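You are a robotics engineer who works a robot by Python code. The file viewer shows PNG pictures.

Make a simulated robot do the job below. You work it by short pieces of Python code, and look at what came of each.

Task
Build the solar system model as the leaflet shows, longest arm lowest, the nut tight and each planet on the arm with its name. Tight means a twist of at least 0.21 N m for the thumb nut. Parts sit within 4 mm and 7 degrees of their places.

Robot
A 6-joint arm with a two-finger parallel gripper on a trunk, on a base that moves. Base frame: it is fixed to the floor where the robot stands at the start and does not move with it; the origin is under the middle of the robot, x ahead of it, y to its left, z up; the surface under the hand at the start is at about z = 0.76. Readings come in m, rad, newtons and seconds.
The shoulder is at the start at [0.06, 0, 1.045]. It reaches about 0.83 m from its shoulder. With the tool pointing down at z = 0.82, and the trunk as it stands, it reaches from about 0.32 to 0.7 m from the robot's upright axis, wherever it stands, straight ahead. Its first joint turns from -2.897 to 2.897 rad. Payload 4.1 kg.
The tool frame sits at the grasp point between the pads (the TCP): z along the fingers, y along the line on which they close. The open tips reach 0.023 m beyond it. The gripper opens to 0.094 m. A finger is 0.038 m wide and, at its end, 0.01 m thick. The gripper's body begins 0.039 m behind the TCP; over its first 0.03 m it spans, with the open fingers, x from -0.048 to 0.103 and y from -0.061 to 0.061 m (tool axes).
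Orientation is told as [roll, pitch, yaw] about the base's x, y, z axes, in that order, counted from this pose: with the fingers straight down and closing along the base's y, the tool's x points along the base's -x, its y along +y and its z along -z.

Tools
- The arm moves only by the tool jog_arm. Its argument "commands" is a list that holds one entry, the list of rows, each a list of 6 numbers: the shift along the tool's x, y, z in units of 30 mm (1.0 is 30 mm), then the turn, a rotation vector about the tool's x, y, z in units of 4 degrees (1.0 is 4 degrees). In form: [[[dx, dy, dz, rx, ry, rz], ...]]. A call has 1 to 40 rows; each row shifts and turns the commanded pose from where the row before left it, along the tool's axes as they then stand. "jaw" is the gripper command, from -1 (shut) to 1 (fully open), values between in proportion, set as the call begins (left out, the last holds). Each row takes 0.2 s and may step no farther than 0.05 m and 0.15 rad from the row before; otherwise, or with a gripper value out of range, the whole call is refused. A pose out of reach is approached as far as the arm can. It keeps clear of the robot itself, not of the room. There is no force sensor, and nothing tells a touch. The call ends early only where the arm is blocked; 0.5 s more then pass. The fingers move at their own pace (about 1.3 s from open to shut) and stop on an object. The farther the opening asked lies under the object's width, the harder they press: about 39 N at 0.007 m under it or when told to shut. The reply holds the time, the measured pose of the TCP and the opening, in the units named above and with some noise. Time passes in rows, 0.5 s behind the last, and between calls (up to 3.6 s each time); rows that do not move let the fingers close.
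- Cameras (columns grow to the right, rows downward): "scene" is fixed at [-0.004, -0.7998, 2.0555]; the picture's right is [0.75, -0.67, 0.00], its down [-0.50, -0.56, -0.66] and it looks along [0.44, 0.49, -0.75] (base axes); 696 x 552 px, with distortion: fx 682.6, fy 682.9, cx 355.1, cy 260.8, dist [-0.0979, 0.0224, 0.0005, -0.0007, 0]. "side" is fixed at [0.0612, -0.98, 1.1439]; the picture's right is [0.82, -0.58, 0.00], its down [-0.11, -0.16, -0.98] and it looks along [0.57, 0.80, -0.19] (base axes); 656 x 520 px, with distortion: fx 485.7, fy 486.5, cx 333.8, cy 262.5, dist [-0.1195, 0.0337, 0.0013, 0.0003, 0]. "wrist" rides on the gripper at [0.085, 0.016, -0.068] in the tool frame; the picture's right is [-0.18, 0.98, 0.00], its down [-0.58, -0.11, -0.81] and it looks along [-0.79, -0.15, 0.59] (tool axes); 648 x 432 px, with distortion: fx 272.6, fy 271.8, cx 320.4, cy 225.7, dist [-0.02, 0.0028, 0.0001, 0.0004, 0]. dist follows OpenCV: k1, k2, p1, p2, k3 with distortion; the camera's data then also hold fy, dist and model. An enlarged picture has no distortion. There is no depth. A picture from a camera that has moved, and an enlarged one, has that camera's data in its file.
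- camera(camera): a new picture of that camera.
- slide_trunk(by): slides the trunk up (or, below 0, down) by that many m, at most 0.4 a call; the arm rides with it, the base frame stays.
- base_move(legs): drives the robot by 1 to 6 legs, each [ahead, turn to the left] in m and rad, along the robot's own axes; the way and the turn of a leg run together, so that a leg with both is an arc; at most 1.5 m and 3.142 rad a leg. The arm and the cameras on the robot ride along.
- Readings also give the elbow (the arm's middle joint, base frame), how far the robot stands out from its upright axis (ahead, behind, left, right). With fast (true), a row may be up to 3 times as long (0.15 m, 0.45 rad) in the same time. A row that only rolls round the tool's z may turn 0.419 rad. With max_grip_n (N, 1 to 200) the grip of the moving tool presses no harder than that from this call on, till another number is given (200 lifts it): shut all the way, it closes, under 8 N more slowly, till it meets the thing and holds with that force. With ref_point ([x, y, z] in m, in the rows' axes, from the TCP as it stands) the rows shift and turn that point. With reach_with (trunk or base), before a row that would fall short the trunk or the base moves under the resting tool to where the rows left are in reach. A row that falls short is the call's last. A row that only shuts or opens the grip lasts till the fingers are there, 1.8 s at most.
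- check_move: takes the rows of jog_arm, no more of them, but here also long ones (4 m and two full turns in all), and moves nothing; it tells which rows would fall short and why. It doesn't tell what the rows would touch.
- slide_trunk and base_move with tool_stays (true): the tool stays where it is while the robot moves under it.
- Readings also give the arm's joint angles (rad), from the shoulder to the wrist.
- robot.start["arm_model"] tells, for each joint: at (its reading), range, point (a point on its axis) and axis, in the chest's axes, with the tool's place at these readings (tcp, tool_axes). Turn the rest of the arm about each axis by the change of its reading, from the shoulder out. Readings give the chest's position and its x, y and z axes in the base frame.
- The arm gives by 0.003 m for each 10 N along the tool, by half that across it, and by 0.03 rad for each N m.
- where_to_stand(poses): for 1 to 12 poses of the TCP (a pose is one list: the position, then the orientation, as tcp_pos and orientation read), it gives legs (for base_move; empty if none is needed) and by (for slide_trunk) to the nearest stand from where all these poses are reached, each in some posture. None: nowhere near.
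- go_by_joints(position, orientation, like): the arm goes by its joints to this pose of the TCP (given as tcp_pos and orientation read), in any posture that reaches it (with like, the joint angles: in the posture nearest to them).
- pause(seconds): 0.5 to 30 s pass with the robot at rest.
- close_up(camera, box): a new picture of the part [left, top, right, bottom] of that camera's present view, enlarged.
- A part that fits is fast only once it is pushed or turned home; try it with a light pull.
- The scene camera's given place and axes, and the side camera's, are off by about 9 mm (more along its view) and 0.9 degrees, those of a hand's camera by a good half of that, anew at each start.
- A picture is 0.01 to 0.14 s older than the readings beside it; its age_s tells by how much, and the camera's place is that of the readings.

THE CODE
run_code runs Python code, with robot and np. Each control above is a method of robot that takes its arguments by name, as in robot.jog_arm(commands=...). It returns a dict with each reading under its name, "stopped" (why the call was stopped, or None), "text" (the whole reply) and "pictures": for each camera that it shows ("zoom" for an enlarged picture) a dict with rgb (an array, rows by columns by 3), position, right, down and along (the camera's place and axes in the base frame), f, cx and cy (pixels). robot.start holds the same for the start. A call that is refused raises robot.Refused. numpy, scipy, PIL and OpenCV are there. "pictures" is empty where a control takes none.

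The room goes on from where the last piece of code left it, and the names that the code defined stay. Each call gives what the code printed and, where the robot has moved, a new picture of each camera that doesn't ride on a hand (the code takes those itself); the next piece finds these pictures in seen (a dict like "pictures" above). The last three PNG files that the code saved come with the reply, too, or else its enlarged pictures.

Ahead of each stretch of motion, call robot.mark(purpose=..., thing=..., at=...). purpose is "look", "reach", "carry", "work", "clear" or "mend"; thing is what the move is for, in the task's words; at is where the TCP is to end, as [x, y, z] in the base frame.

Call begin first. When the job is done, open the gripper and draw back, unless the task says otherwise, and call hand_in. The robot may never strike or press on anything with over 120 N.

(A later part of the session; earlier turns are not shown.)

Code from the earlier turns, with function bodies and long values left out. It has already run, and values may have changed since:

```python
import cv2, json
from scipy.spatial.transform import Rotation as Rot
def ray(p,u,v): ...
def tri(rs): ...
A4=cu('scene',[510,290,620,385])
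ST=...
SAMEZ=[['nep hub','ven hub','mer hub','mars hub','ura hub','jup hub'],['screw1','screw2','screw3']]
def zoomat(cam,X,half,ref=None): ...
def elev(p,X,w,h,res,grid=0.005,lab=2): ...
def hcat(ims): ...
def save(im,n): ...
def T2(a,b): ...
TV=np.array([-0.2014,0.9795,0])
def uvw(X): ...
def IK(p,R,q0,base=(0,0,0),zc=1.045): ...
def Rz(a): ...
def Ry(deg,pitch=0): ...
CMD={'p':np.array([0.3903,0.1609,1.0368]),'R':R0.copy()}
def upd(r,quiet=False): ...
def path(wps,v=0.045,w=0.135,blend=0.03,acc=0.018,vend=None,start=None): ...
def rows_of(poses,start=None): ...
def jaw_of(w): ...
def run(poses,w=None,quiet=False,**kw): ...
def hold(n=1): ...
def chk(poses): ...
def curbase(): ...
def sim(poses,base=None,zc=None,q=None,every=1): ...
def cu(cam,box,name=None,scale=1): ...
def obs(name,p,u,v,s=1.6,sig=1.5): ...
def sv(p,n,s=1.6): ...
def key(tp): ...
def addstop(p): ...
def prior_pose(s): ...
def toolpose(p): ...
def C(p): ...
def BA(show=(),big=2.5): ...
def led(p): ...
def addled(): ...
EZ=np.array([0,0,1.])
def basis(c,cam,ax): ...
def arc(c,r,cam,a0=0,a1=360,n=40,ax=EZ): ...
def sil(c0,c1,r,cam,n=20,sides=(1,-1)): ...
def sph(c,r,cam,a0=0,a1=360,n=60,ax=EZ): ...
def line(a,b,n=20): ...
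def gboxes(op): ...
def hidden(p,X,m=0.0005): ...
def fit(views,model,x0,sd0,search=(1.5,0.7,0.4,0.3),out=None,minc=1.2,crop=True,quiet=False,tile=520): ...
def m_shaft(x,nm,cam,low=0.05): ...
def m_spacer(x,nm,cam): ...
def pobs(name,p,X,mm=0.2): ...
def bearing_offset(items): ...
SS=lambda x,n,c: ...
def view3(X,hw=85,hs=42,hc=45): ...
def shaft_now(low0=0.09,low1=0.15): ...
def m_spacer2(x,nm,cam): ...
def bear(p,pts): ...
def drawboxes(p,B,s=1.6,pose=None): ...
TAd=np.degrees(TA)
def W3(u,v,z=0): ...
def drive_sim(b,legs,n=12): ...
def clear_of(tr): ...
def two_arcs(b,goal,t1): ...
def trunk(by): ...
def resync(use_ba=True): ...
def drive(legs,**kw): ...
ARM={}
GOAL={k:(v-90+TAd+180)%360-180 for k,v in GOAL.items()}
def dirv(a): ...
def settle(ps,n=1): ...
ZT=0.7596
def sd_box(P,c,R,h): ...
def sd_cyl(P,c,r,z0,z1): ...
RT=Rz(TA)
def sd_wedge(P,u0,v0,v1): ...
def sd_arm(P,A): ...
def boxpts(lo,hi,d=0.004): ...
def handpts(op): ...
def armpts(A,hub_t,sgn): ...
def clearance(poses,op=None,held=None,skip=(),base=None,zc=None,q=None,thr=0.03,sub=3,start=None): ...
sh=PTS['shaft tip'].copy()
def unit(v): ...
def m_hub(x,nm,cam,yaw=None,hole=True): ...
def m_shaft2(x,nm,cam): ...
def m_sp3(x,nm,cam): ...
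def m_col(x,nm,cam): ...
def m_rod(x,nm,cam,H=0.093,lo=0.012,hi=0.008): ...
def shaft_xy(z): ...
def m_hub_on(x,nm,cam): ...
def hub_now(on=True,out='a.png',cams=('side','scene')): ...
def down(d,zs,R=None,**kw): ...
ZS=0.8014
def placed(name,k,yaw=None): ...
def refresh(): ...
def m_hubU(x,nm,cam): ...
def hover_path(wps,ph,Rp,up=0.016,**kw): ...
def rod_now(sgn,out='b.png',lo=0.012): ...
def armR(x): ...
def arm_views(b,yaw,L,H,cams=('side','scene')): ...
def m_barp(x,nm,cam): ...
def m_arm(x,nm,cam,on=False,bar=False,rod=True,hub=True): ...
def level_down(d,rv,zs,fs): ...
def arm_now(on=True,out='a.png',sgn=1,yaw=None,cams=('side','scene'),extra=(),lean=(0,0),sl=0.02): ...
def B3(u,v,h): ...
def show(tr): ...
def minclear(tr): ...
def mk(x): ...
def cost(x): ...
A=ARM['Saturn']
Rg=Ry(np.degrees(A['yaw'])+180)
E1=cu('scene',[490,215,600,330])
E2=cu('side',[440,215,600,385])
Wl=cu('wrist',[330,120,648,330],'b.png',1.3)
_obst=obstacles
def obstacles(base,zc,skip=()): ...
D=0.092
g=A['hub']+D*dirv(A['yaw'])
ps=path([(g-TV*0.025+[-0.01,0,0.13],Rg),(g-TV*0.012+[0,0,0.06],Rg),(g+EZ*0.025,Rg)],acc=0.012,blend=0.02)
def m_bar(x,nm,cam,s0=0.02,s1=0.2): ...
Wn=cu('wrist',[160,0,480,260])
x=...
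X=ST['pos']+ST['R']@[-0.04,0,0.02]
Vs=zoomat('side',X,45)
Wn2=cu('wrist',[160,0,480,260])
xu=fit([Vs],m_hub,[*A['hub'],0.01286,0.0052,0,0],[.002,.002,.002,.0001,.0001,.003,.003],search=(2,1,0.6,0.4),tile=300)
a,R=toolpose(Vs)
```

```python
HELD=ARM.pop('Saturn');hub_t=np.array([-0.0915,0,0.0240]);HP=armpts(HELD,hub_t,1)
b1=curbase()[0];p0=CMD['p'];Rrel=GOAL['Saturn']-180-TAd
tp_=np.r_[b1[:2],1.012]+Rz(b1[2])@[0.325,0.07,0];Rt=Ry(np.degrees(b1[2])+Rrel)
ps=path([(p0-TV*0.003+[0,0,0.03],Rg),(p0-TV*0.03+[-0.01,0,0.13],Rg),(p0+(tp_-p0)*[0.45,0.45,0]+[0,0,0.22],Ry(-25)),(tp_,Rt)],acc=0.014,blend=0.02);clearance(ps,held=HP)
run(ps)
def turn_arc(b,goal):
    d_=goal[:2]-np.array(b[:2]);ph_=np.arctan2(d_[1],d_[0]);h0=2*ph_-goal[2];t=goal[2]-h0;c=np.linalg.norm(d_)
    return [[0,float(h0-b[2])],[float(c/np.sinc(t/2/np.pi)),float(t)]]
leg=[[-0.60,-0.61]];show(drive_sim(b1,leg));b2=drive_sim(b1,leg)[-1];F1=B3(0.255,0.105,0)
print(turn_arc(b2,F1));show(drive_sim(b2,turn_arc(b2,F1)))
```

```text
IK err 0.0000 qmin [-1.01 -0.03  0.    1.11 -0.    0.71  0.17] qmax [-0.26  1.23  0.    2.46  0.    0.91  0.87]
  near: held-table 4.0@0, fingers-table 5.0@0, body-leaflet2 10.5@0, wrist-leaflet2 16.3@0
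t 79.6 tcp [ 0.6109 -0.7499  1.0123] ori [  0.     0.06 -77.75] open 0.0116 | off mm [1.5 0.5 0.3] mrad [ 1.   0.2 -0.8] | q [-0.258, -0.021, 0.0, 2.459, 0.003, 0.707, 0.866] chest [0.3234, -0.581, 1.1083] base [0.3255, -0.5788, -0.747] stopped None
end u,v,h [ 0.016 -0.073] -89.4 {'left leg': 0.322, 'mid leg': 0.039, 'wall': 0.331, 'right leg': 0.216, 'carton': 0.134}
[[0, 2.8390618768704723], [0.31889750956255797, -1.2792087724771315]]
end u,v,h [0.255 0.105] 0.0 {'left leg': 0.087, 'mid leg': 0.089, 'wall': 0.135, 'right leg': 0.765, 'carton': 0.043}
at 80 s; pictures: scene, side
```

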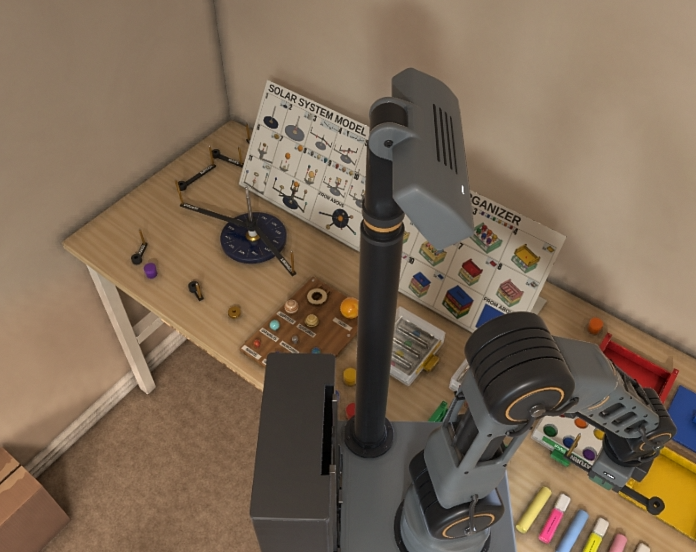

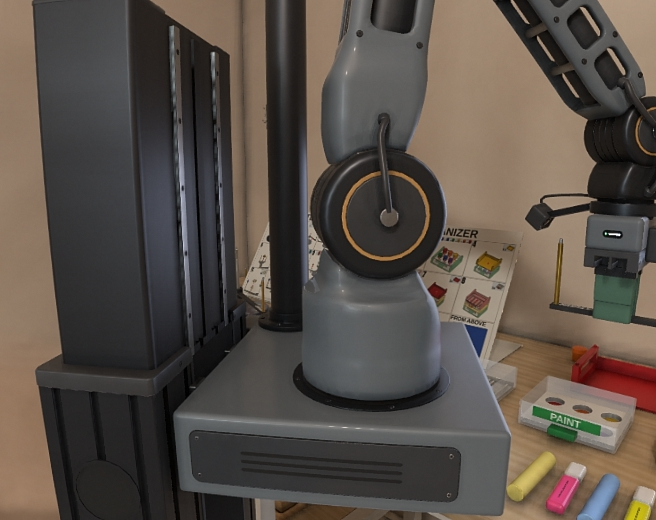

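```python
addled()
drive(leg)
legs=turn_arc(curbase()[0],F1);tr=drive_sim(curbase()[0],legs);show(tr);print(legs)
assert minclear(tr)>0.025
drive(legs)
addled()
Rp=Ry(GOAL['Saturn']-180);ph=np.r_[shaft_xy(0.93),0.956]-Rp@hub_t;print(ph)
ps=hover_path([],ph,Rp);q=clearance(ps,held=HP)
clearance(path([(ph-[0,0,0.1266],Rp)],start=(ph,Rp)),held=HP,start=(ph,Rp),q=q);
```

```text
scene lamp off mm [-0.67 -1.3 ]
side lamp off mm [-1.02 -0.03]
t 83.1 tcp [ 0.1621 -0.3584  1.0119] ori [   0.11    0.06 -113.39] open 0.0116 | off mm [0. 0. 0.] mrad [0. 0. 0.] | q [-0.258, -0.021, 0.0, 2.459, 0.002, 0.705, 0.866] chest [0.0278, -0.0531, 1.1091] base [0.0309, -0.0513, -1.364] stopped None
stand u,v [ 0.0199 -0.0565] heading to table -89.8 chest ((0.0278, -0.0531, np.float64(-1.3709689223566648)), 1.1091)
end u,v,h [0.255 0.105] 0.0 {'left leg': 0.087, 'mid leg': 0.096, 'wall': 0.135, 'right leg': 0.777, 'carton': 0.04}
[[0, 2.7707234423824647], [0.306606297446662, -1.1969656923405916]]
t 93.0 tcp [0.533  0.2818 1.0121] ori [  0.     0.11 -23.55] open 0.0116 | off mm [0. 0. 0.] mrad [0. 0. 0.] | q [-0.258, -0.023, 0.0, 2.457, 0.002, 0.707, 0.866] chest [0.2277, 0.1482, 1.109] base [0.2278, 0.1508, 0.202] stopped None
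stand u,v [0.2535 0.1018] heading to table -0.0 chest ((0.2277, 0.1482, np.float64(0.1960619135079027)), 1.109)
scene lamp off mm [ 0.25 -0.06]
side lamp off mm [ 0.3  -0.34]
[0.5267 0.2828 0.98  ]
IK err 0.0000 qmin [-0.28 -0.01  0.    2.48 -0.    0.58  0.87] qmax [-0.27  0.06  0.    2.5   0.    0.67  0.88]
  near: held-shaft 14.3@4
IK err 0.0000 qmin [-0.28  0.11  0.    2.48 -0.    0.13  0.88] qmax [-0.28  0.53  0.    2.52 -0.    0.52  0.88]
  near: held-Uranus arm -0.0@4, held-shaft 7.9@1, held-Neptune arm 14.0@4
at 93 s; pictures: scene, side, 286_zoom.png, 289_zoom.png, 290_zoom.png
```

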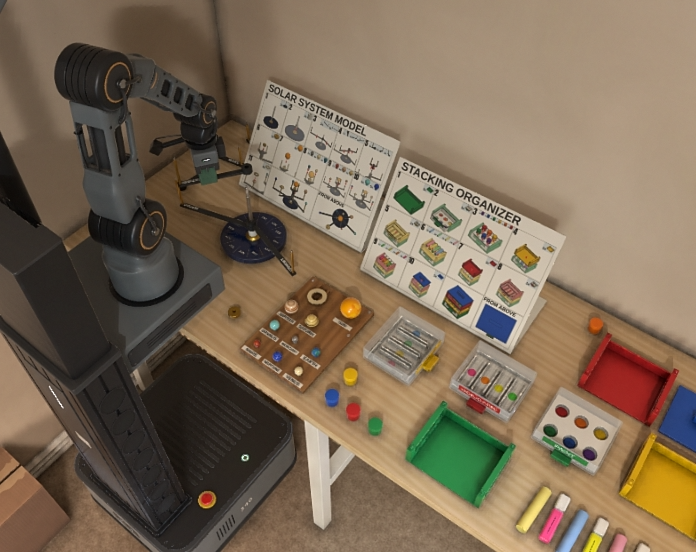

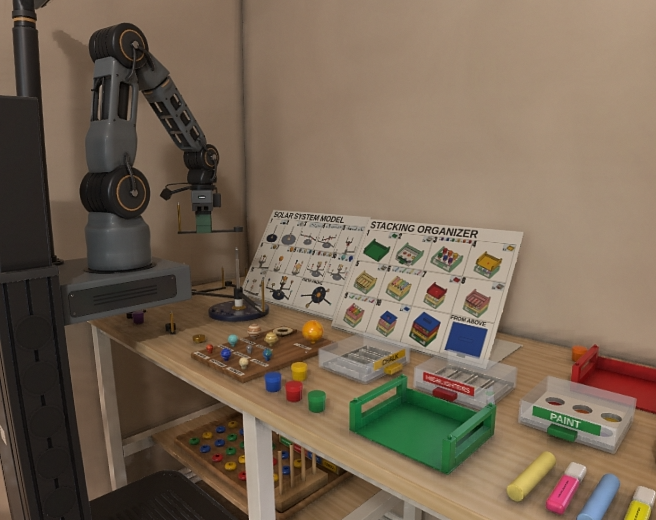

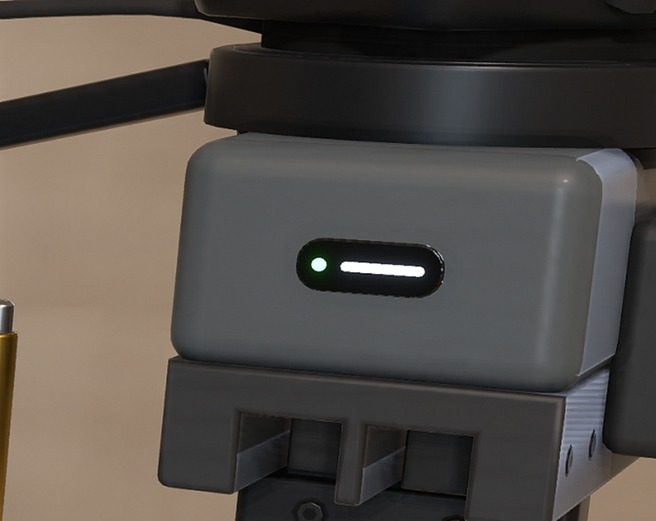

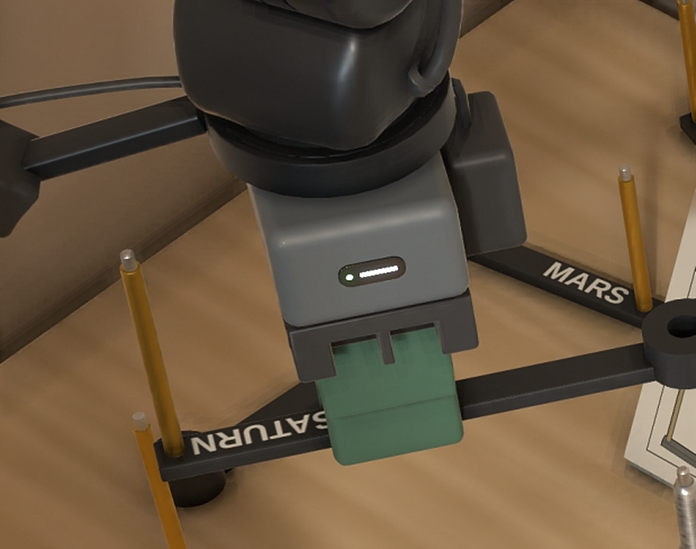

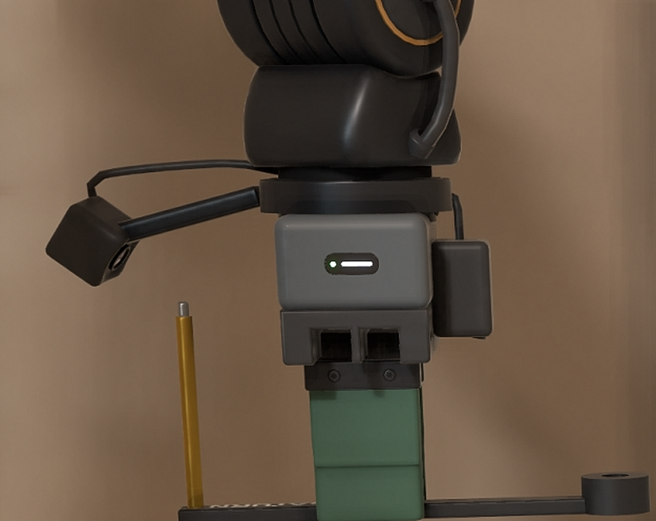

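```python
x,d=arm_now(on=False,out=None)
rv=-np.r_[x[4:6],0]*0.7
h=CMD['p']+CMD['R']@hub_t;dz=x[2]-0.9445
Rn=Rot.from_rotvec(rv).as_matrix()@Rz(np.radians(GOAL['Saturn'])-x[3])@CMD['R']
ps=[]
for f,z in zip([0.4,0.85,1,1,1,1,1],[0.004,0.012,0.022,0.032,dz-0.005,dz-0.001,dz]):
    R=Rot.from_rotvec(Rot.from_matrix(Rn@CMD['R'].T).as_rotvec()*f).as_matrix()@CMD['R'];ps.append((h+np.r_[d*f,-z]-R@hub_t,R))
run(ps)
x,d=arm_now(on=False)
```

```text
fit [ 617.11  244.72  988.57 2721.35   -3.17   -2.98  155.65   82.98] sd [0.04 0.06 0.04 1.99 3.16 1.78 0.08 0.24] | side 58/72 med 0.04mm; side 59/62 med 0.20mm; scene 106/112 med 0.03mm; scene 60/62 med 0.31mm
hub bottom z 988.6 to axis mm [-6.28  1.97] turn mrad [-3.2 -3. ] yaw 155.9 hub-cmd [ 0.28 -0.55  0.65]
t 94.5 tcp [0.5261 0.2814 0.9688] ori [  0.     0.17 -23.26] open 0.0116 | off mm [-0.2 -1.1  0.5] mrad [-1.8 -1.2 -8.9] | q [-0.271, 0.096, 0.0, 2.51, 0.003, 0.539, 0.867] chest [0.2281, 0.1481, 1.109] base [0.2277, 0.1508, 0.202] stopped None
 fit [ 610.44  245.41  944.83 2749.84   -1.56    1.88  155.58   82.69] sd [0.04 0.06 0.04 2.07 3.12 1.97 0.08 0.28] | side 62/72 med 0.04mm; side 59/62 med 0.22mm; scene 107/112 med 0.03mm; scene 56/62 med 0.12mm
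hub bottom z 944.8 to axis mm [0.36 1.24] turn mrad [-1.6  1.9] yaw 157.6 hub-cmd [-0.12 -1.83  0.98]
at 95 s; pictures: scene, side, a.png
```

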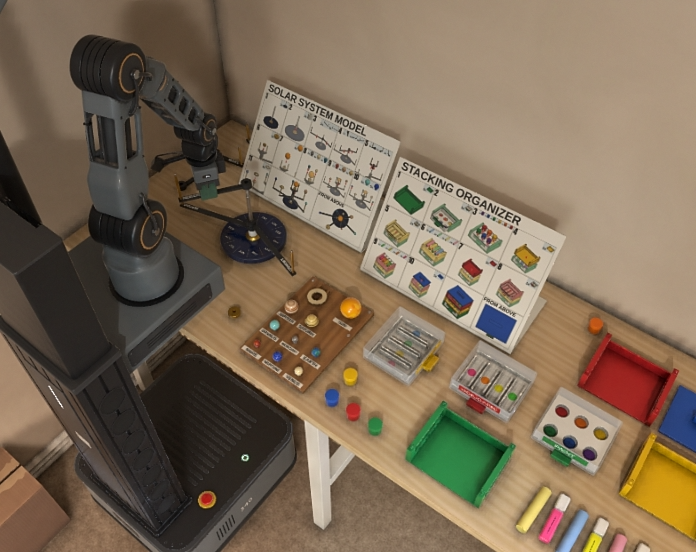

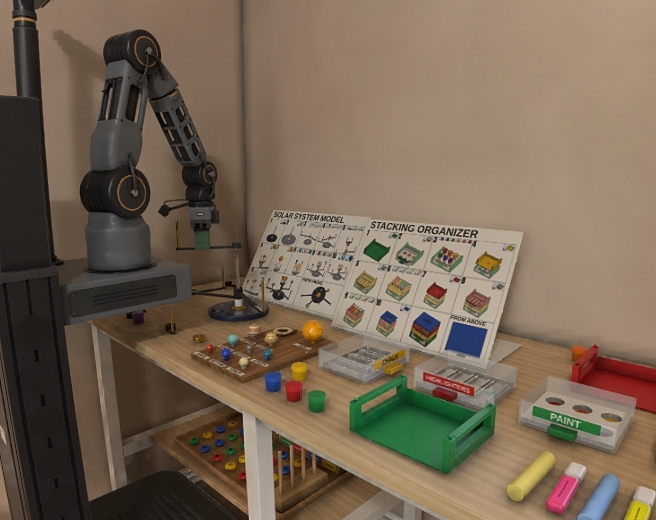

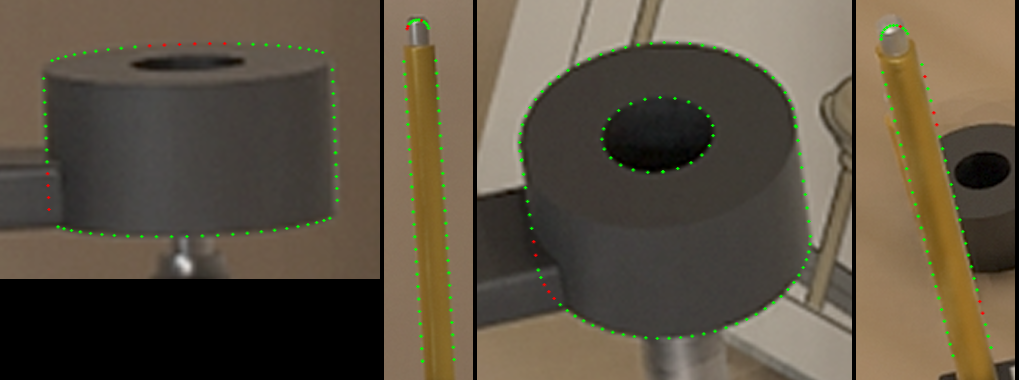

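```python
HELD.update(L=0.1556,H=0.0832)
down(d*0.8,[0.001,0.005,0.013,0.021,0.026,0.027])
x,d=hub_now(out=None)
if np.linalg.norm(d)<0.0009:
    down(d*0.7,[0.001,0.003,0.006,0.010,0.017,0.026,0.036,0.044,0.048])
    x,d=hub_now(out=None)
save(fit.img,'a.png')
```

```text
t 96.0 tcp [0.5279 0.2824 0.9421] ori [  0.     0.17 -23.26] open 0.0116 | off mm [ 1.3 -1.1  0.8] mrad [-1.8 -1.2 -8.9] | q [-0.274, 0.195, 0.0, 2.512, 0.003, 0.435, 0.871] chest [0.228, 0.1481, 1.109] base [0.2277, 0.1508, 0.202] stopped None
 fit [611.57 246.82 931.44  12.83   5.2   -1.78   0.49] sd [0.05 0.07 0.04 0.02 0.2  3.95 3.87] | side 68/72 med 0.05mm; scene 84/88 med 0.03mm
hub bottom z 917.4 to axis mm [-0.8  -0.21] in tool [-91.    0.4  24.4] hub-cmd [ 0.73 -1.41  0.6 ]
t 98.1 tcp [0.5262 0.2814 0.8933] ori [  0.     0.17 -23.15] open 0.0116 | off mm [ 0.2 -2.   0. ] mrad [-1.8 -1.2 -6.9] | q [-0.276, 0.374, 0.0, 2.508, 0.005, 0.262, 0.869] chest [0.228, 0.1481, 1.109] base [0.2277, 0.1508, 0.202] stopped None
 fit [609.96 246.52 883.85  12.82   5.2    0.03  -1.27] sd [0.05 0.07 0.05 0.02 0.2  4.08 3.99] | side 68/72 med 0.04mm; scene 82/88 med 0.03mm
hub bottom z 869.8 to axis mm [ 0.72 -0.03] in tool [-90.8   0.9  23.2] hub-cmd [-0.32 -1.56  1.  ]
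at 98 s; pictures: scene, side, a.png
```

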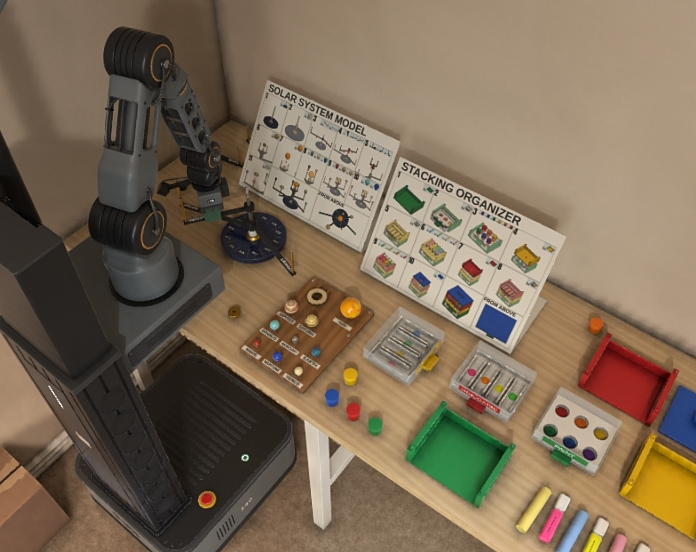

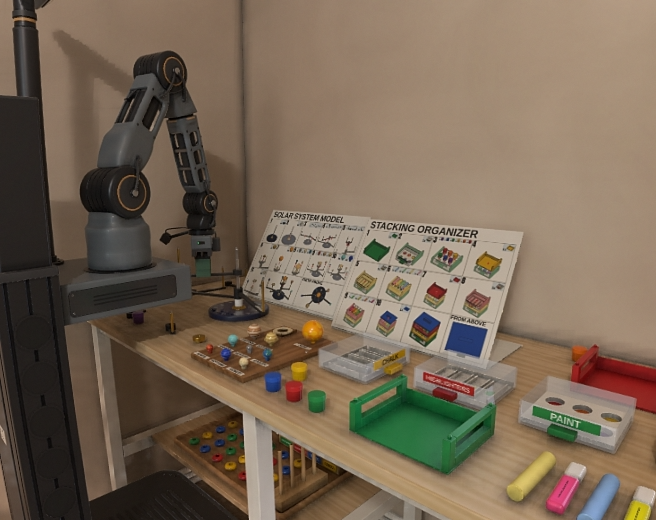

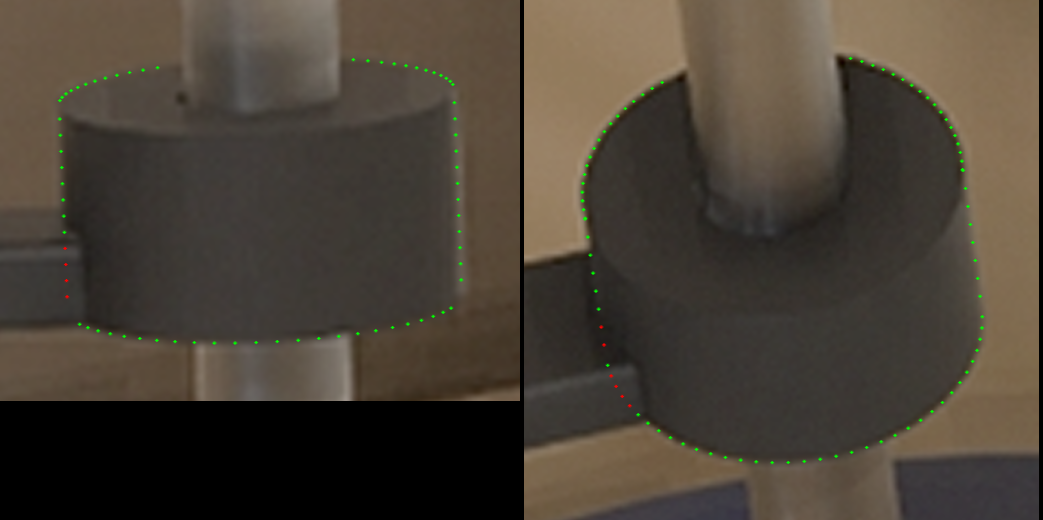

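```python
down(np.array([0.0005,0]),[0.004,0.012,0.022,0.031,0.037,0.0402])
x,d=hub_now(out=None)
X=np.r_[sh[:2],0.825];save(elev(zoomat('side',X,40),X,0.07,0.06,0.00015),'b.png')
```

```text
t 99.6 tcp [0.5261 0.2838 0.8535] ori [  0.     0.06 -23.26] open 0.0116 | off mm [-0.4  0.4  0.4] mrad [-2.6 -3.  -8.9] | q [-0.276, 0.532, 0.0, 2.478, 0.002, 0.129, 0.874] chest [0.228, 0.1481, 1.109] base [0.2277, 0.1508, 0.202] stopped None
 fit [610.22 246.86 843.83  12.84   5.2    0.83   7.78] sd [0.06 0.08 0.05 0.03 0.2  4.73 4.74] | side 66/72 med 0.06mm; scene 80/88 med 0.06mm
hub bottom z 829.8 to axis mm [ 0.38 -0.48] in tool [-91.9  -0.7  23.6] hub-cmd [-0.56 -1.22  1.18]
at 100 s; pictures: scene, side, b.png
```

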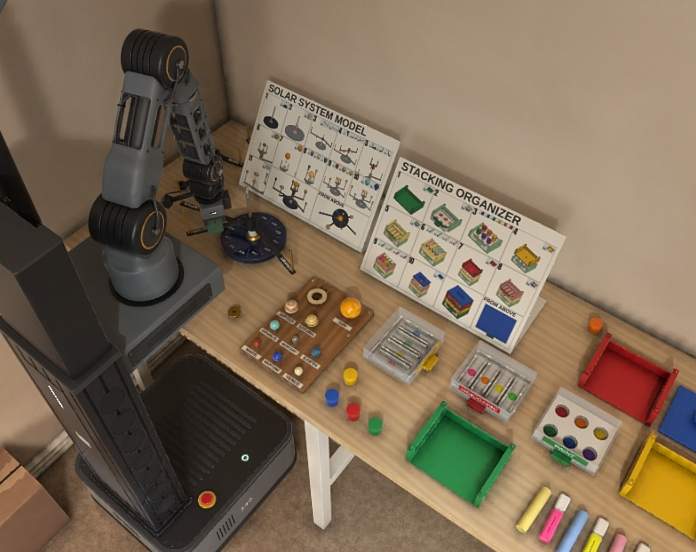

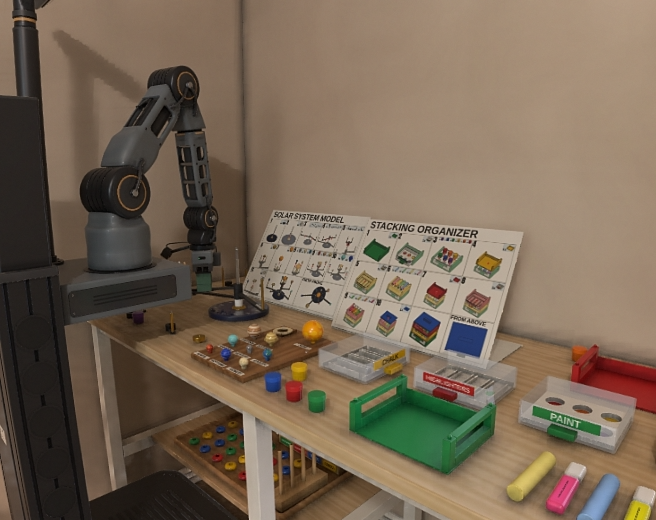

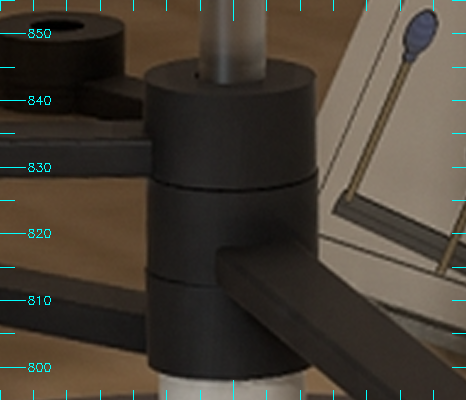

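```python
robot.mark(purpose='clear',thing='Saturn arm',at=[0.53,0.285,0.95])
run(hold(1),w=0.026,quiet=True)
placed('Saturn',2);refresh()
A=ARM['Jupiter'];D=0.042;g=A['hub']+D*dirv(A['yaw']);g[2]=ZT+0.0235;Rg=Ry(np.degrees(A['yaw']))
p0=CMD['p'];robot.mark(purpose='reach',thing='Jupiter arm',at=[float(t) for t in g])
ps=hover_path([(p0+[0.002,0,0.10],CMD['R']),(g+[-0.02,-0.07,0.17],Ry(0)),(g+[0,0,0.10],Rg)],g+EZ*0.025,Rg);q=clearance(ps,op=0.028)
clearance([(g,Rg)],start=ps[-1],q=q,op=0.028)
run(ps,w=0.028)
def grasp_look(A,D,sgn,out='a.png',hubvis=True):
    Wn=cu('wrist',[140,0,480,260]);a,R=toolpose(Wn)
    def m(x,n,c):
        h=np.array([x[0],x[1],x[2]]);e=dirv(x[3]);f=np.cross(EZ,e);s=np.sign((c-h)@f)
        cur=line(h+e*0.016-f*s*0.0059+EZ*0.005,h+e*(A['L']-0.01)-f*s*0.0059+EZ*0.005,40)
        if hubvis: cur+=arc(h+EZ*0.014,0.0129,c,n=60)+arc(h+EZ*0.014,0.00525,c,n=40)
        return cur
    x=fit([Wn],m,[*A['hub'][:2],ZT,A['yaw']],[.002,.002,.0005,.01],search=(2,1.5,1,0.6,0.3),minc=0.8,tile=430)
    save(hcat([Wn['rgb'],fit.img]),out);t=R.T@(x[:3]+D*dirv(x[3])-a);print('grasp point on table, in tool mm',np.round(t*1000,1),'yaw diff',round(np.degrees(x[3]-A['yaw']),2));return t
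t=grasp_look(A,D,-1)
```

```text
IK err 0.0000 qmin [-0.66  0.18  0.    1.52  0.    0.17  0.72] qmax [-0.28  1.02  0.    2.51  0.03  0.71  0.87]
  near: fingers-Saturn arm 6.0@0, camera-Saturn arm 10.2@0, fingers-Jupiter arm 18.2@16, fingers-table 25.5@16, body-Jupiter arm 29.8@16
IK err 0.0000 qmin [-0.66  1.08  0.    1.49  0.    0.57  0.72] qmax [-0.66  1.08  0.    1.49  0.    0.57  0.72]
  near: fingers-table 0.5@0, fingers-Jupiter arm 7.0@0, body-Jupiter arm 23.4@0
t 104.1 tcp [0.6172 0.5417 0.8079] ori [-0.11 -0.11  7.91] open 0.0281 | off mm [-0.3  0.1 -0.2] mrad [-1.7 -2.3  0.2] | q [-0.66, 1.018, 0.0, 1.522, -0.003, 0.6, 0.721] chest [0.228, 0.1482, 1.109] base [0.2277, 0.1508, 0.202] stopped None
 fit [575.9  536.51 758.92 128.29] sd [0.08 0.04 0.17 0.88] | wrist 139/140 med 0.07mm
grasp point on table, in tool mm [-0.2  0.3 49.3] yaw diff -0.55
at 104 s; pictures: scene, side, a.png
```

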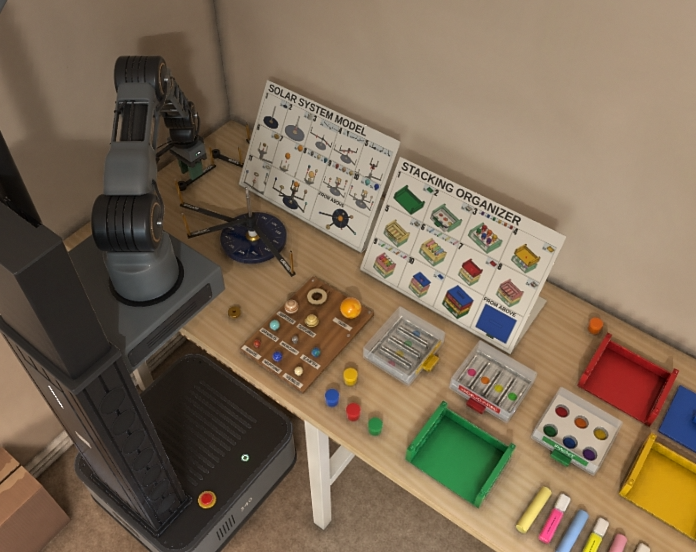

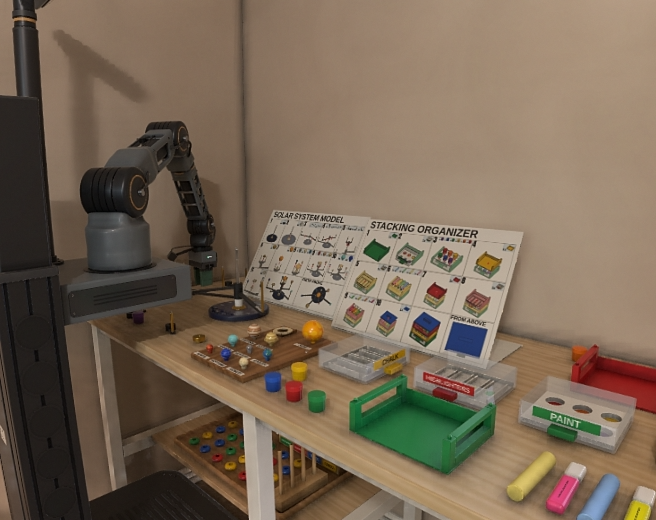

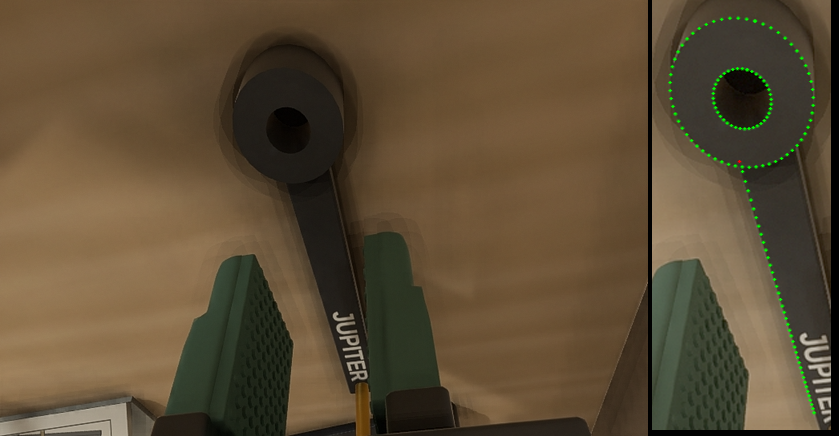

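```python
def grip_at(t,thing,at,tip=0.0238,**kw):
    run(path([(CMD['p']+CMD['R']@[t[0],t[1],0]-EZ*(t[2]-tip),CMD['R'])],v=0.015,acc=0.008),quiet=True)
    robot.mark(purpose='carry',thing=thing,at=[float(a) for a in at]);run(hold(1),w=0,**kw)
hub_t=np.array([D,0,0.0238]);Rp=Ry(GOAL['Jupiter']);ph=np.r_[shaft_xy(0.93),0.953]-Rp@hub_t
grip_at(t,'Jupiter arm',ph-EZ*0.11)
assert 0.009<ST['open']<0.013
HELD=ARM.pop('Jupiter');HP=armpts(HELD,hub_t,-1);p0=CMD['p']
ps=hover_path([(p0+[0,-0.003,0.09],Rg),(p0+(ph-p0)*[0.4,0.4,0]+[0,0,0.21],Ry(-15))],ph,Rp);q=clearance(ps,held=HP)
clearance(path([(ph-[0,0,0.1096],Rp)],start=(ph,Rp)),held=HP,start=(ph,Rp),q=q)
run(ps)
x,d=hub_now(on=False,out=None);i1=fit.img
Vw=zoomat('wrist',ST['pos']+ST['R']@[D,0,0.04],100);save(hcat([i1,Vw['rgb']]),'a.png')
```

```text
t 106.0 tcp [0.62   0.5409 0.7827] ori [-0.11 -0.11  7.91] open 0.0116 | off mm [ 2.3 -1.   0.1] mrad [-1.7 -2.3  0.2] | q [-0.658, 1.082, 0.0, 1.487, -0.003, 0.572, 0.719] chest [0.228, 0.1482, 1.109] base [0.2277, 0.1508, 0.202] stopped None
IK err 0.0000 qmin [-0.66  0.25  0.    1.5  -0.    0.58  0.72] qmax [0.04 1.05 0.   2.2  0.   0.78 0.97]
  near: held-table 2.9@0, fingers-table 3.7@0, held-shaft 12.6@16, fingers-shaft 22.9@16, held-Mars arm 25.3@0
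IK err 0.0000 qmin [ 0.04  0.32  0.    2.19 -0.    0.36  0.97] qmax [ 0.04  0.6   0.    2.21 -0.    0.62  0.97]
  near: held-Saturn arm -0.0@4, camera-shaft 7.7@4, held-shaft 7.9@1, fingers-Saturn arm 10.6@4, body-shaft 11.2@4, held-Uranus arm 14.0@4, fingers-shaft 18.1@4, fingers-Uranus arm 18.2@4, held-Neptune arm 28.0@4
t 109.8 tcp [0.6393 0.2155 0.9762] ori [ -0.06   0.   -46.75] open 0.0118 | off mm [-0.3 -0.6 -0.6] mrad [-0.7  0.7 -1.3] | q [0.038, 0.286, 0.0, 2.197, 0.0, 0.658, 0.972] chest [0.2281, 0.1481, 1.109] base [0.2277, 0.1508, 0.202] stopped None
 fit [610.35 247.1  967.27  12.81   5.15   3.76  -0.25] sd [0.05 0.06 0.04 0.03 0.05 3.62 3.31] | side 68/72 med 0.03mm; scene 82/89 med 0.02mm
hub bottom z 953.3 to axis mm [ 0.48 -0.41] in tool [42.8  0.6 22.9] hub-cmd [-0.42  0.49  0.27]
at 110 s; pictures: scene, side, a.png
```

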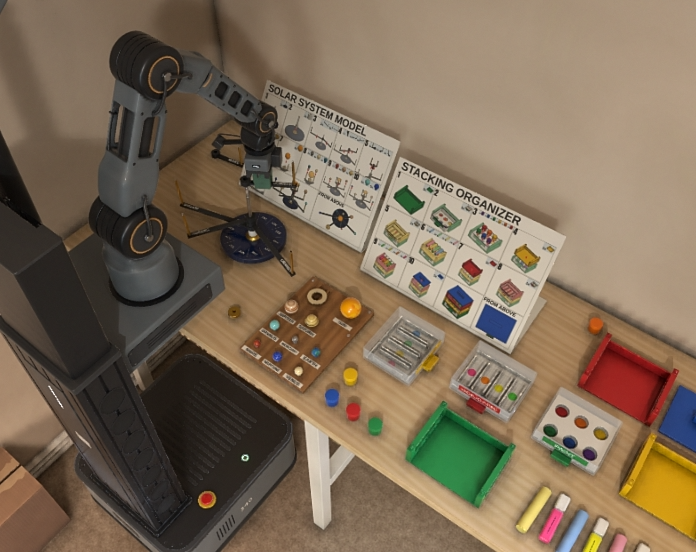

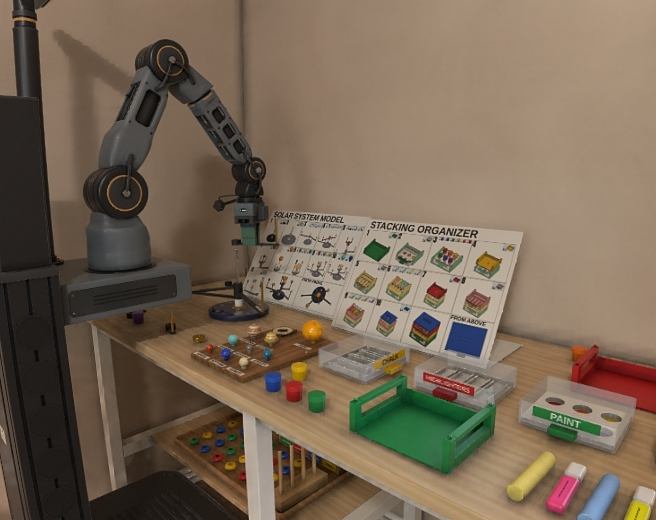

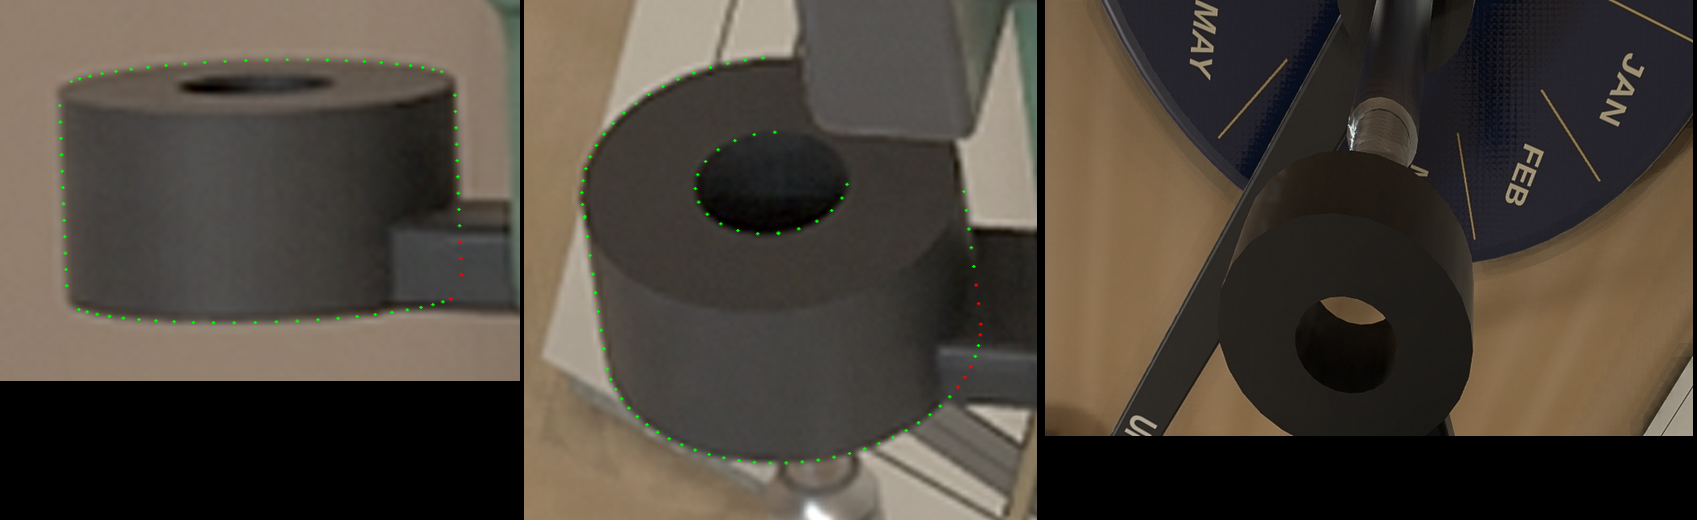

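```python
def slide_to(zb_now,zb,d,first=(0.001,0.003,0.006,0.010,0.017)):
    T=zb_now-zb;zs=[z for z in first if z<T-0.004]
    while T-zs[-1]>0.019: zs.append(zs[-1]+0.010)
    rem=T-zs[-1];zs+=[T-rem*f for f in((0.5,0.15,0) if rem>0.008 else (0.3,0))]
    return down(d,zs)
def insert(x,d,k,extra=0.0002):
    z=x[2]-0.014;T=z-0.918
    down(d*0.5,[T*f for f in(0.1,0.3,0.58,0.83,0.97,1)])
    x,d=hub_now(out=None)
    if np.linalg.norm(d)>0.0011: print('not centred');return x,d
    slide_to(x[2]-0.014,ZS+0.014*k+extra,d*0.5)
    x,d=hub_now(out=None)
    X=np.r_[sh[:2],ZS+0.014*k];save(hcat([elev(zoomat('side',X,40),X,0.07,0.06,0.00015),cv2.resize(fit.img,None,fx=.6,fy=.6)]),'a.png');return x,d
x,d=insert(x,d,3)
```

```text
t 111.1 tcp [0.6401 0.215  0.9413] ori [ -0.06   0.   -46.75] open 0.0118 | off mm [ 0.3 -0.8 -0.2] mrad [-0.7  0.7 -1.3] | q [0.042, 0.38, 0.0, 2.204, 0.0, 0.557, 0.97] chest [0.228, 0.1481, 1.109] base [0.2277, 0.1508, 0.202] stopped None
 fit [611.1  246.44 931.75  12.84   5.2    3.53   2.81] sd [0.06 0.07 0.05 0.03 0.2  3.92 4.15] | side 68/72 med 0.03mm; scene 63/68 med 0.02mm
hub bottom z 917.8 to axis mm [-0.33  0.18] in tool [42.8  0.4 23.5] hub-cmd [0.09 0.03 0.02]
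t 113.8 tcp [0.6394 0.2148 0.8689] ori [ -0.06   0.   -46.75] open 0.0118 | off mm [-0.3 -1.1  1.5] mrad [-0.7  0.7 -1.3] | q [0.042, 0.593, 0.0, 2.187, 0.002, 0.36, 0.969] chest [0.228, 0.1481, 1.109] base [0.2277, 0.1508, 0.202] stopped None
 fit [610.   246.57 858.19  12.78   5.2    0.47  -3.24] sd [0.07 0.08 0.05 0.03 0.2  4.49 4.61] | side 69/72 med 0.04mm; scene 58/67 med 0.03mm
hub bottom z 844.2 to axis mm [ 0.63 -0.15] in tool [43.3  0.4 24.7] hub-cmd [-0.84  0.08  0.62]
at 114 s; pictures: scene, side, a.png
```

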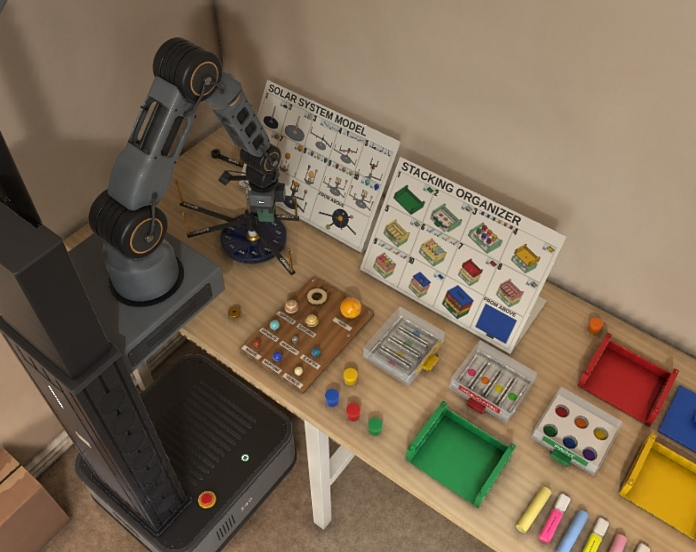

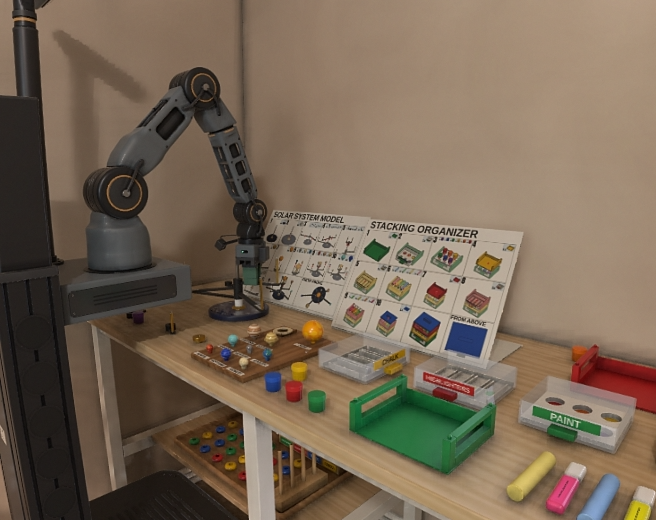

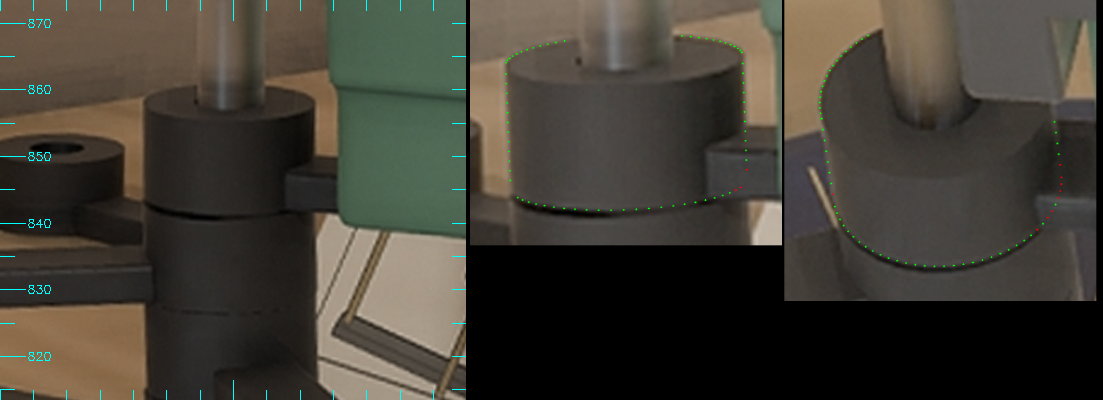

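```python
robot.mark(purpose='clear',thing='Jupiter arm',at=[0.64,0.216,0.99])
run(hold(1),w=0.026,quiet=True)
placed('Jupiter',3)
A=ARM['Mars'];D=0.0362;g=A['hub']+D*dirv(A['yaw']);g[2]=ZT+0.0235;Rg=Ry(np.degrees(A['yaw']))
p0=CMD['p'];robot.mark(purpose='reach',thing='Mars arm',at=[float(t) for t in g])
ps=hover_path([(p0+[0.002,-0.002,0.135],CMD['R']),(g+[-0.03,-0.08,0.19],Ry(-65)),(g+[0,0,0.10],Rg)],g+EZ*0.025,Rg);q=clearance(ps,op=0.028)
clearance([(g,Rg)],start=ps[-1],q=q,op=0.028)
run(ps,w=0.028)
t=grasp_look(A,D,-1)
```

```text
IK err 0.0000 qmin [-0.52  0.26  0.    0.97 -0.    0.39  0.97] qmax [0.04 1.27 0.   2.21 0.   0.97 1.96]
  near: fingers-Jupiter arm 6.7@0, body-shaft 11.4@0, camera-shaft 11.5@0, fingers-Saturn arm 14.8@0, fingers-Mars arm 14.9@18, fingers-shaft 21.8@0, body-Jupiter arm 23.2@0, body-Mars arm 23.5@18, fingers-Uranus arm 23.5@0, camera-wallL 25.0@14, fingers-table 25.5@18
IK err 0.0000 qmin [-0.52  1.34  0.    0.92  0.    0.89  1.96] qmax [-0.52  1.34  0.    0.92  0.    0.89  1.96]
  near: fingers-table 0.5@0, body-Mars arm 4.2@0, fingers-Mars arm 7.0@0, camera-wallL 25.0@0
t 118.7 tcp [0.7374 0.5518 0.8073] ori [  0.06   0.06 -71.1 ] open 0.0285 | off mm [ 2.  -0.2 -0.8] mrad [ 1.3 -0.6  1.7] | q [-0.518, 1.276, 0.0, 0.962, 0.0, 0.902, 1.958] chest [0.2281, 0.1483, 1.109] base [0.2277, 0.1508, 0.202] stopped None
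 fit [  724.98   587.43   758.1  -1235.07] sd [0.03 0.09 0.18 0.86] | wrist 136/140 med 0.04mm
grasp point on table, in tool mm [ 1.2 -0.1 49.4] yaw diff 0.44
at 119 s; pictures: scene, side, a.png
```

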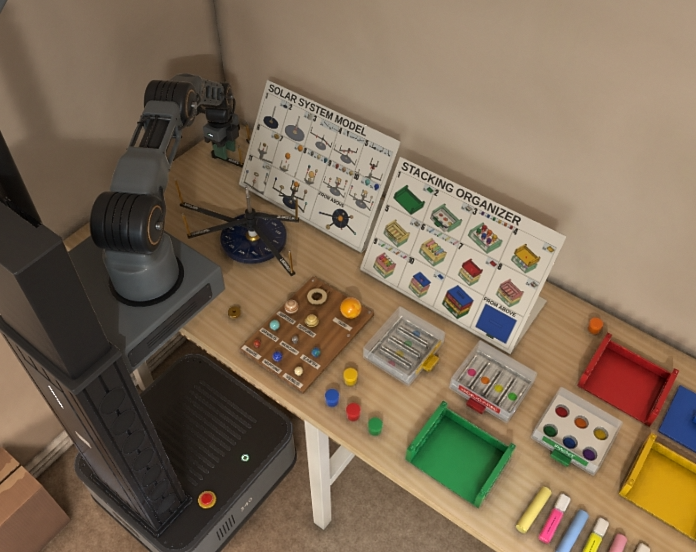

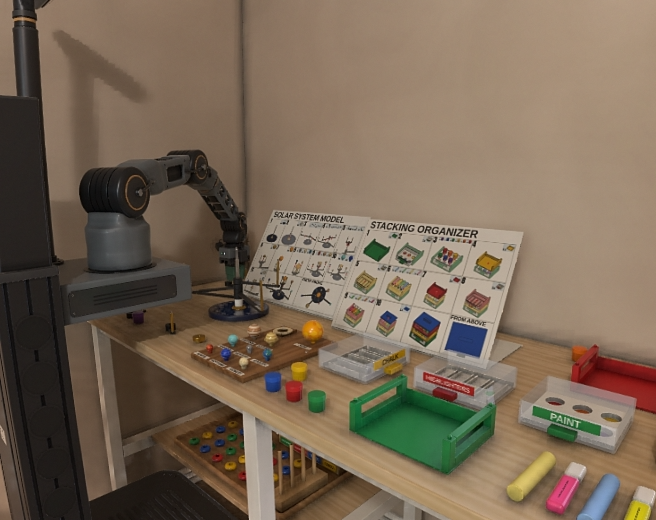

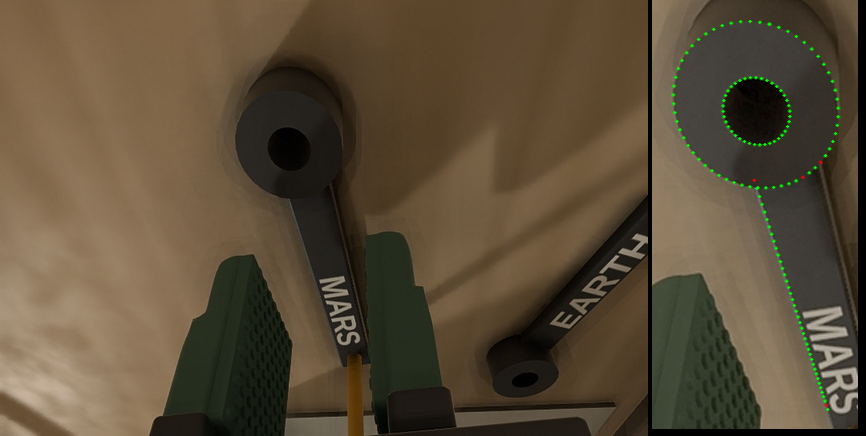

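```python
We=cu('wrist',[370,90,560,260]);E=ARM['Earth']
xe=fit([We],lambda x,n,c:arc(np.array(x[:3]),0.00525,c,n=40)+arc(np.array(x[:3]),0.0129,c,n=60),[*E['hub']],[.003,.003,.0003],search=(3,2,1,0.5,0.3),minc=0.8,tile=300);i0=fit.img
pobs('earth hub',We,xe,0.3)
Wm=cu('wrist',[140,0,480,260]);xm=fit([Wm],lambda x,n,c:arc(np.array(x[:3]),0.00525,c,n=40)+arc(np.array(x[:3]),0.0129,c,n=60),[0.72498,0.58743,0.7721],[.001,.001,.001],search=(1,0.5,0.3),minc=0.8);pobs('mars hub',Wm,xm,0.2)
hub_t=np.array([D,0,0.0238]);Rp=Ry(GOAL['Mars']);ph=np.r_[shaft_xy(0.93),0.953]-Rp@hub_t
grip_at(t*[0.6,1,1],'Mars arm',ph-EZ*0.096)
assert 0.009<ST['open']<0.013
def hub_in_tool():
    W=zoomat('wrist',ST['pos']+ST['R']@(hub_t-[0,0,0.007]),100);a,R=toolpose(W)
    x=fit([W],lambda x,n,c:m_hub(x,n,c),[*(a+R@(hub_t-[0,0,0.014])),0.0129,0.00525,*(-R[:2,2])],[.002,.002,.002,.00003,.00005,.005,.005],search=(2,1.2,0.6,0.3),minc=0.7,tile=400)
    return R.T@(x[:3]-a)+[0,0,0.014],W
ht,_=hub_in_tool();print('hub in tool',ht);hub_t=np.array([ht[0],0,0.0238])
ph=np.r_[shaft_xy(0.93),0.953]-Rp@hub_t
HELD=ARM.pop('Mars');HP=armpts(HELD,hub_t,-1);p0=CMD['p']
ps=hover_path([(p0+[0,-0.003,0.09],Rg),(p0+(ph-p0)*[0.4,0.4,0]+[-0.01,0,0.21],Ry(-95))],ph,Rp);q=clearance(ps,held=HP)
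clearance(path([(ph-[0,0,0.0956],Rp)],start=(ph,Rp)),held=HP,start=(ph,Rp),q=q)
run(ps)
ht,Vw=hub_in_tool();print('hub in tool',ht);Vs=zoomat('side',sh,42);Vc=zoomat('scene',sh,42)
save(hcat([Vw['rgb'],Vs['rgb'][100:450,200:500],Vc['rgb'][100:450,200:500],i0]),'a.png')
```

```text
fit [825.17 506.51 771.9 ] sd [0.21 0.3  0.24] | wrist 98/100 med 0.04mm
 fit [724.98 587.45 772.13] sd [0.03 0.09 0.17] | wrist 100/100 med 0.05mm
t 120.4 tcp [0.735  0.5521 0.7841] ori [  0.06   0.06 -71.1 ] open 0.0119 | off mm [-0.1 -0.5  1.6] mrad [ 1.3 -0.6  1.7] | q [-0.522, 1.337, 0.0, 0.922, 0.0, 0.88, 1.96] chest [0.2281, 0.1482, 1.109] base [0.2277, 0.1508, 0.202] stopped None
 fit [723.7  586.75 773.49  12.9    5.22  -0.07  -0.52] sd [0.02 0.12 0.19 0.03 0.02 2.32 1.94] | wrist 134/136 med 0.02mm
hub in tool [0.0368 0.0002 0.024 ]
IK err 0.0000 qmin [-0.52  0.11  0.    0.94 -0.    0.6   1.96] qmax [-0.02  1.31  0.    2.39  0.    0.94  2.66]
  near: held-table 2.8@0, fingers-table 3.6@0, held-shaft 12.6@18, fingers-shaft 18.2@18, camera-wallL 24.5@0, held-leaflet 24.6@4
IK err 0.0000 qmin [-0.02  0.2   0.    2.39 -0.    0.28  2.66] qmax [-0.02  0.47  0.    2.4  -0.    0.54  2.66]
  near: held-Jupiter arm -0.0@3, fingers-Jupiter arm 5.5@3, body-shaft 6.0@2, held-shaft 7.9@3, fingers-shaft 13.2@2, held-Saturn arm 14.0@3, fingers-Saturn arm 15.8@3, camera-shaft 22.5@3, held-Uranus arm 28.0@3, fingers-Uranus arm 29.3@3
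t 124.7 tcp [0.5829 0.223  0.9788] ori [   0.      0.   -140.37] open 0.0117 | off mm [ 0.4 -0.2  2. ] mrad [0.  0.  0.1] | q [-0.012, 0.152, 0.0, 2.391, 0.0, 0.599, 2.66] chest [0.228, 0.1481, 1.109] base [0.2277, 0.1508, 0.202] stopped None
 fit [610.69 246.95 968.73  12.9    5.24   2.27  -0.37] sd [0.11 0.03 0.18 0.03 0.02 1.96 2.1 ] | wrist 135/136 med 0.02mm
hub in tool [0.0367 0.0001 0.0241]
at 125 s; pictures: scene, side, a.png
```

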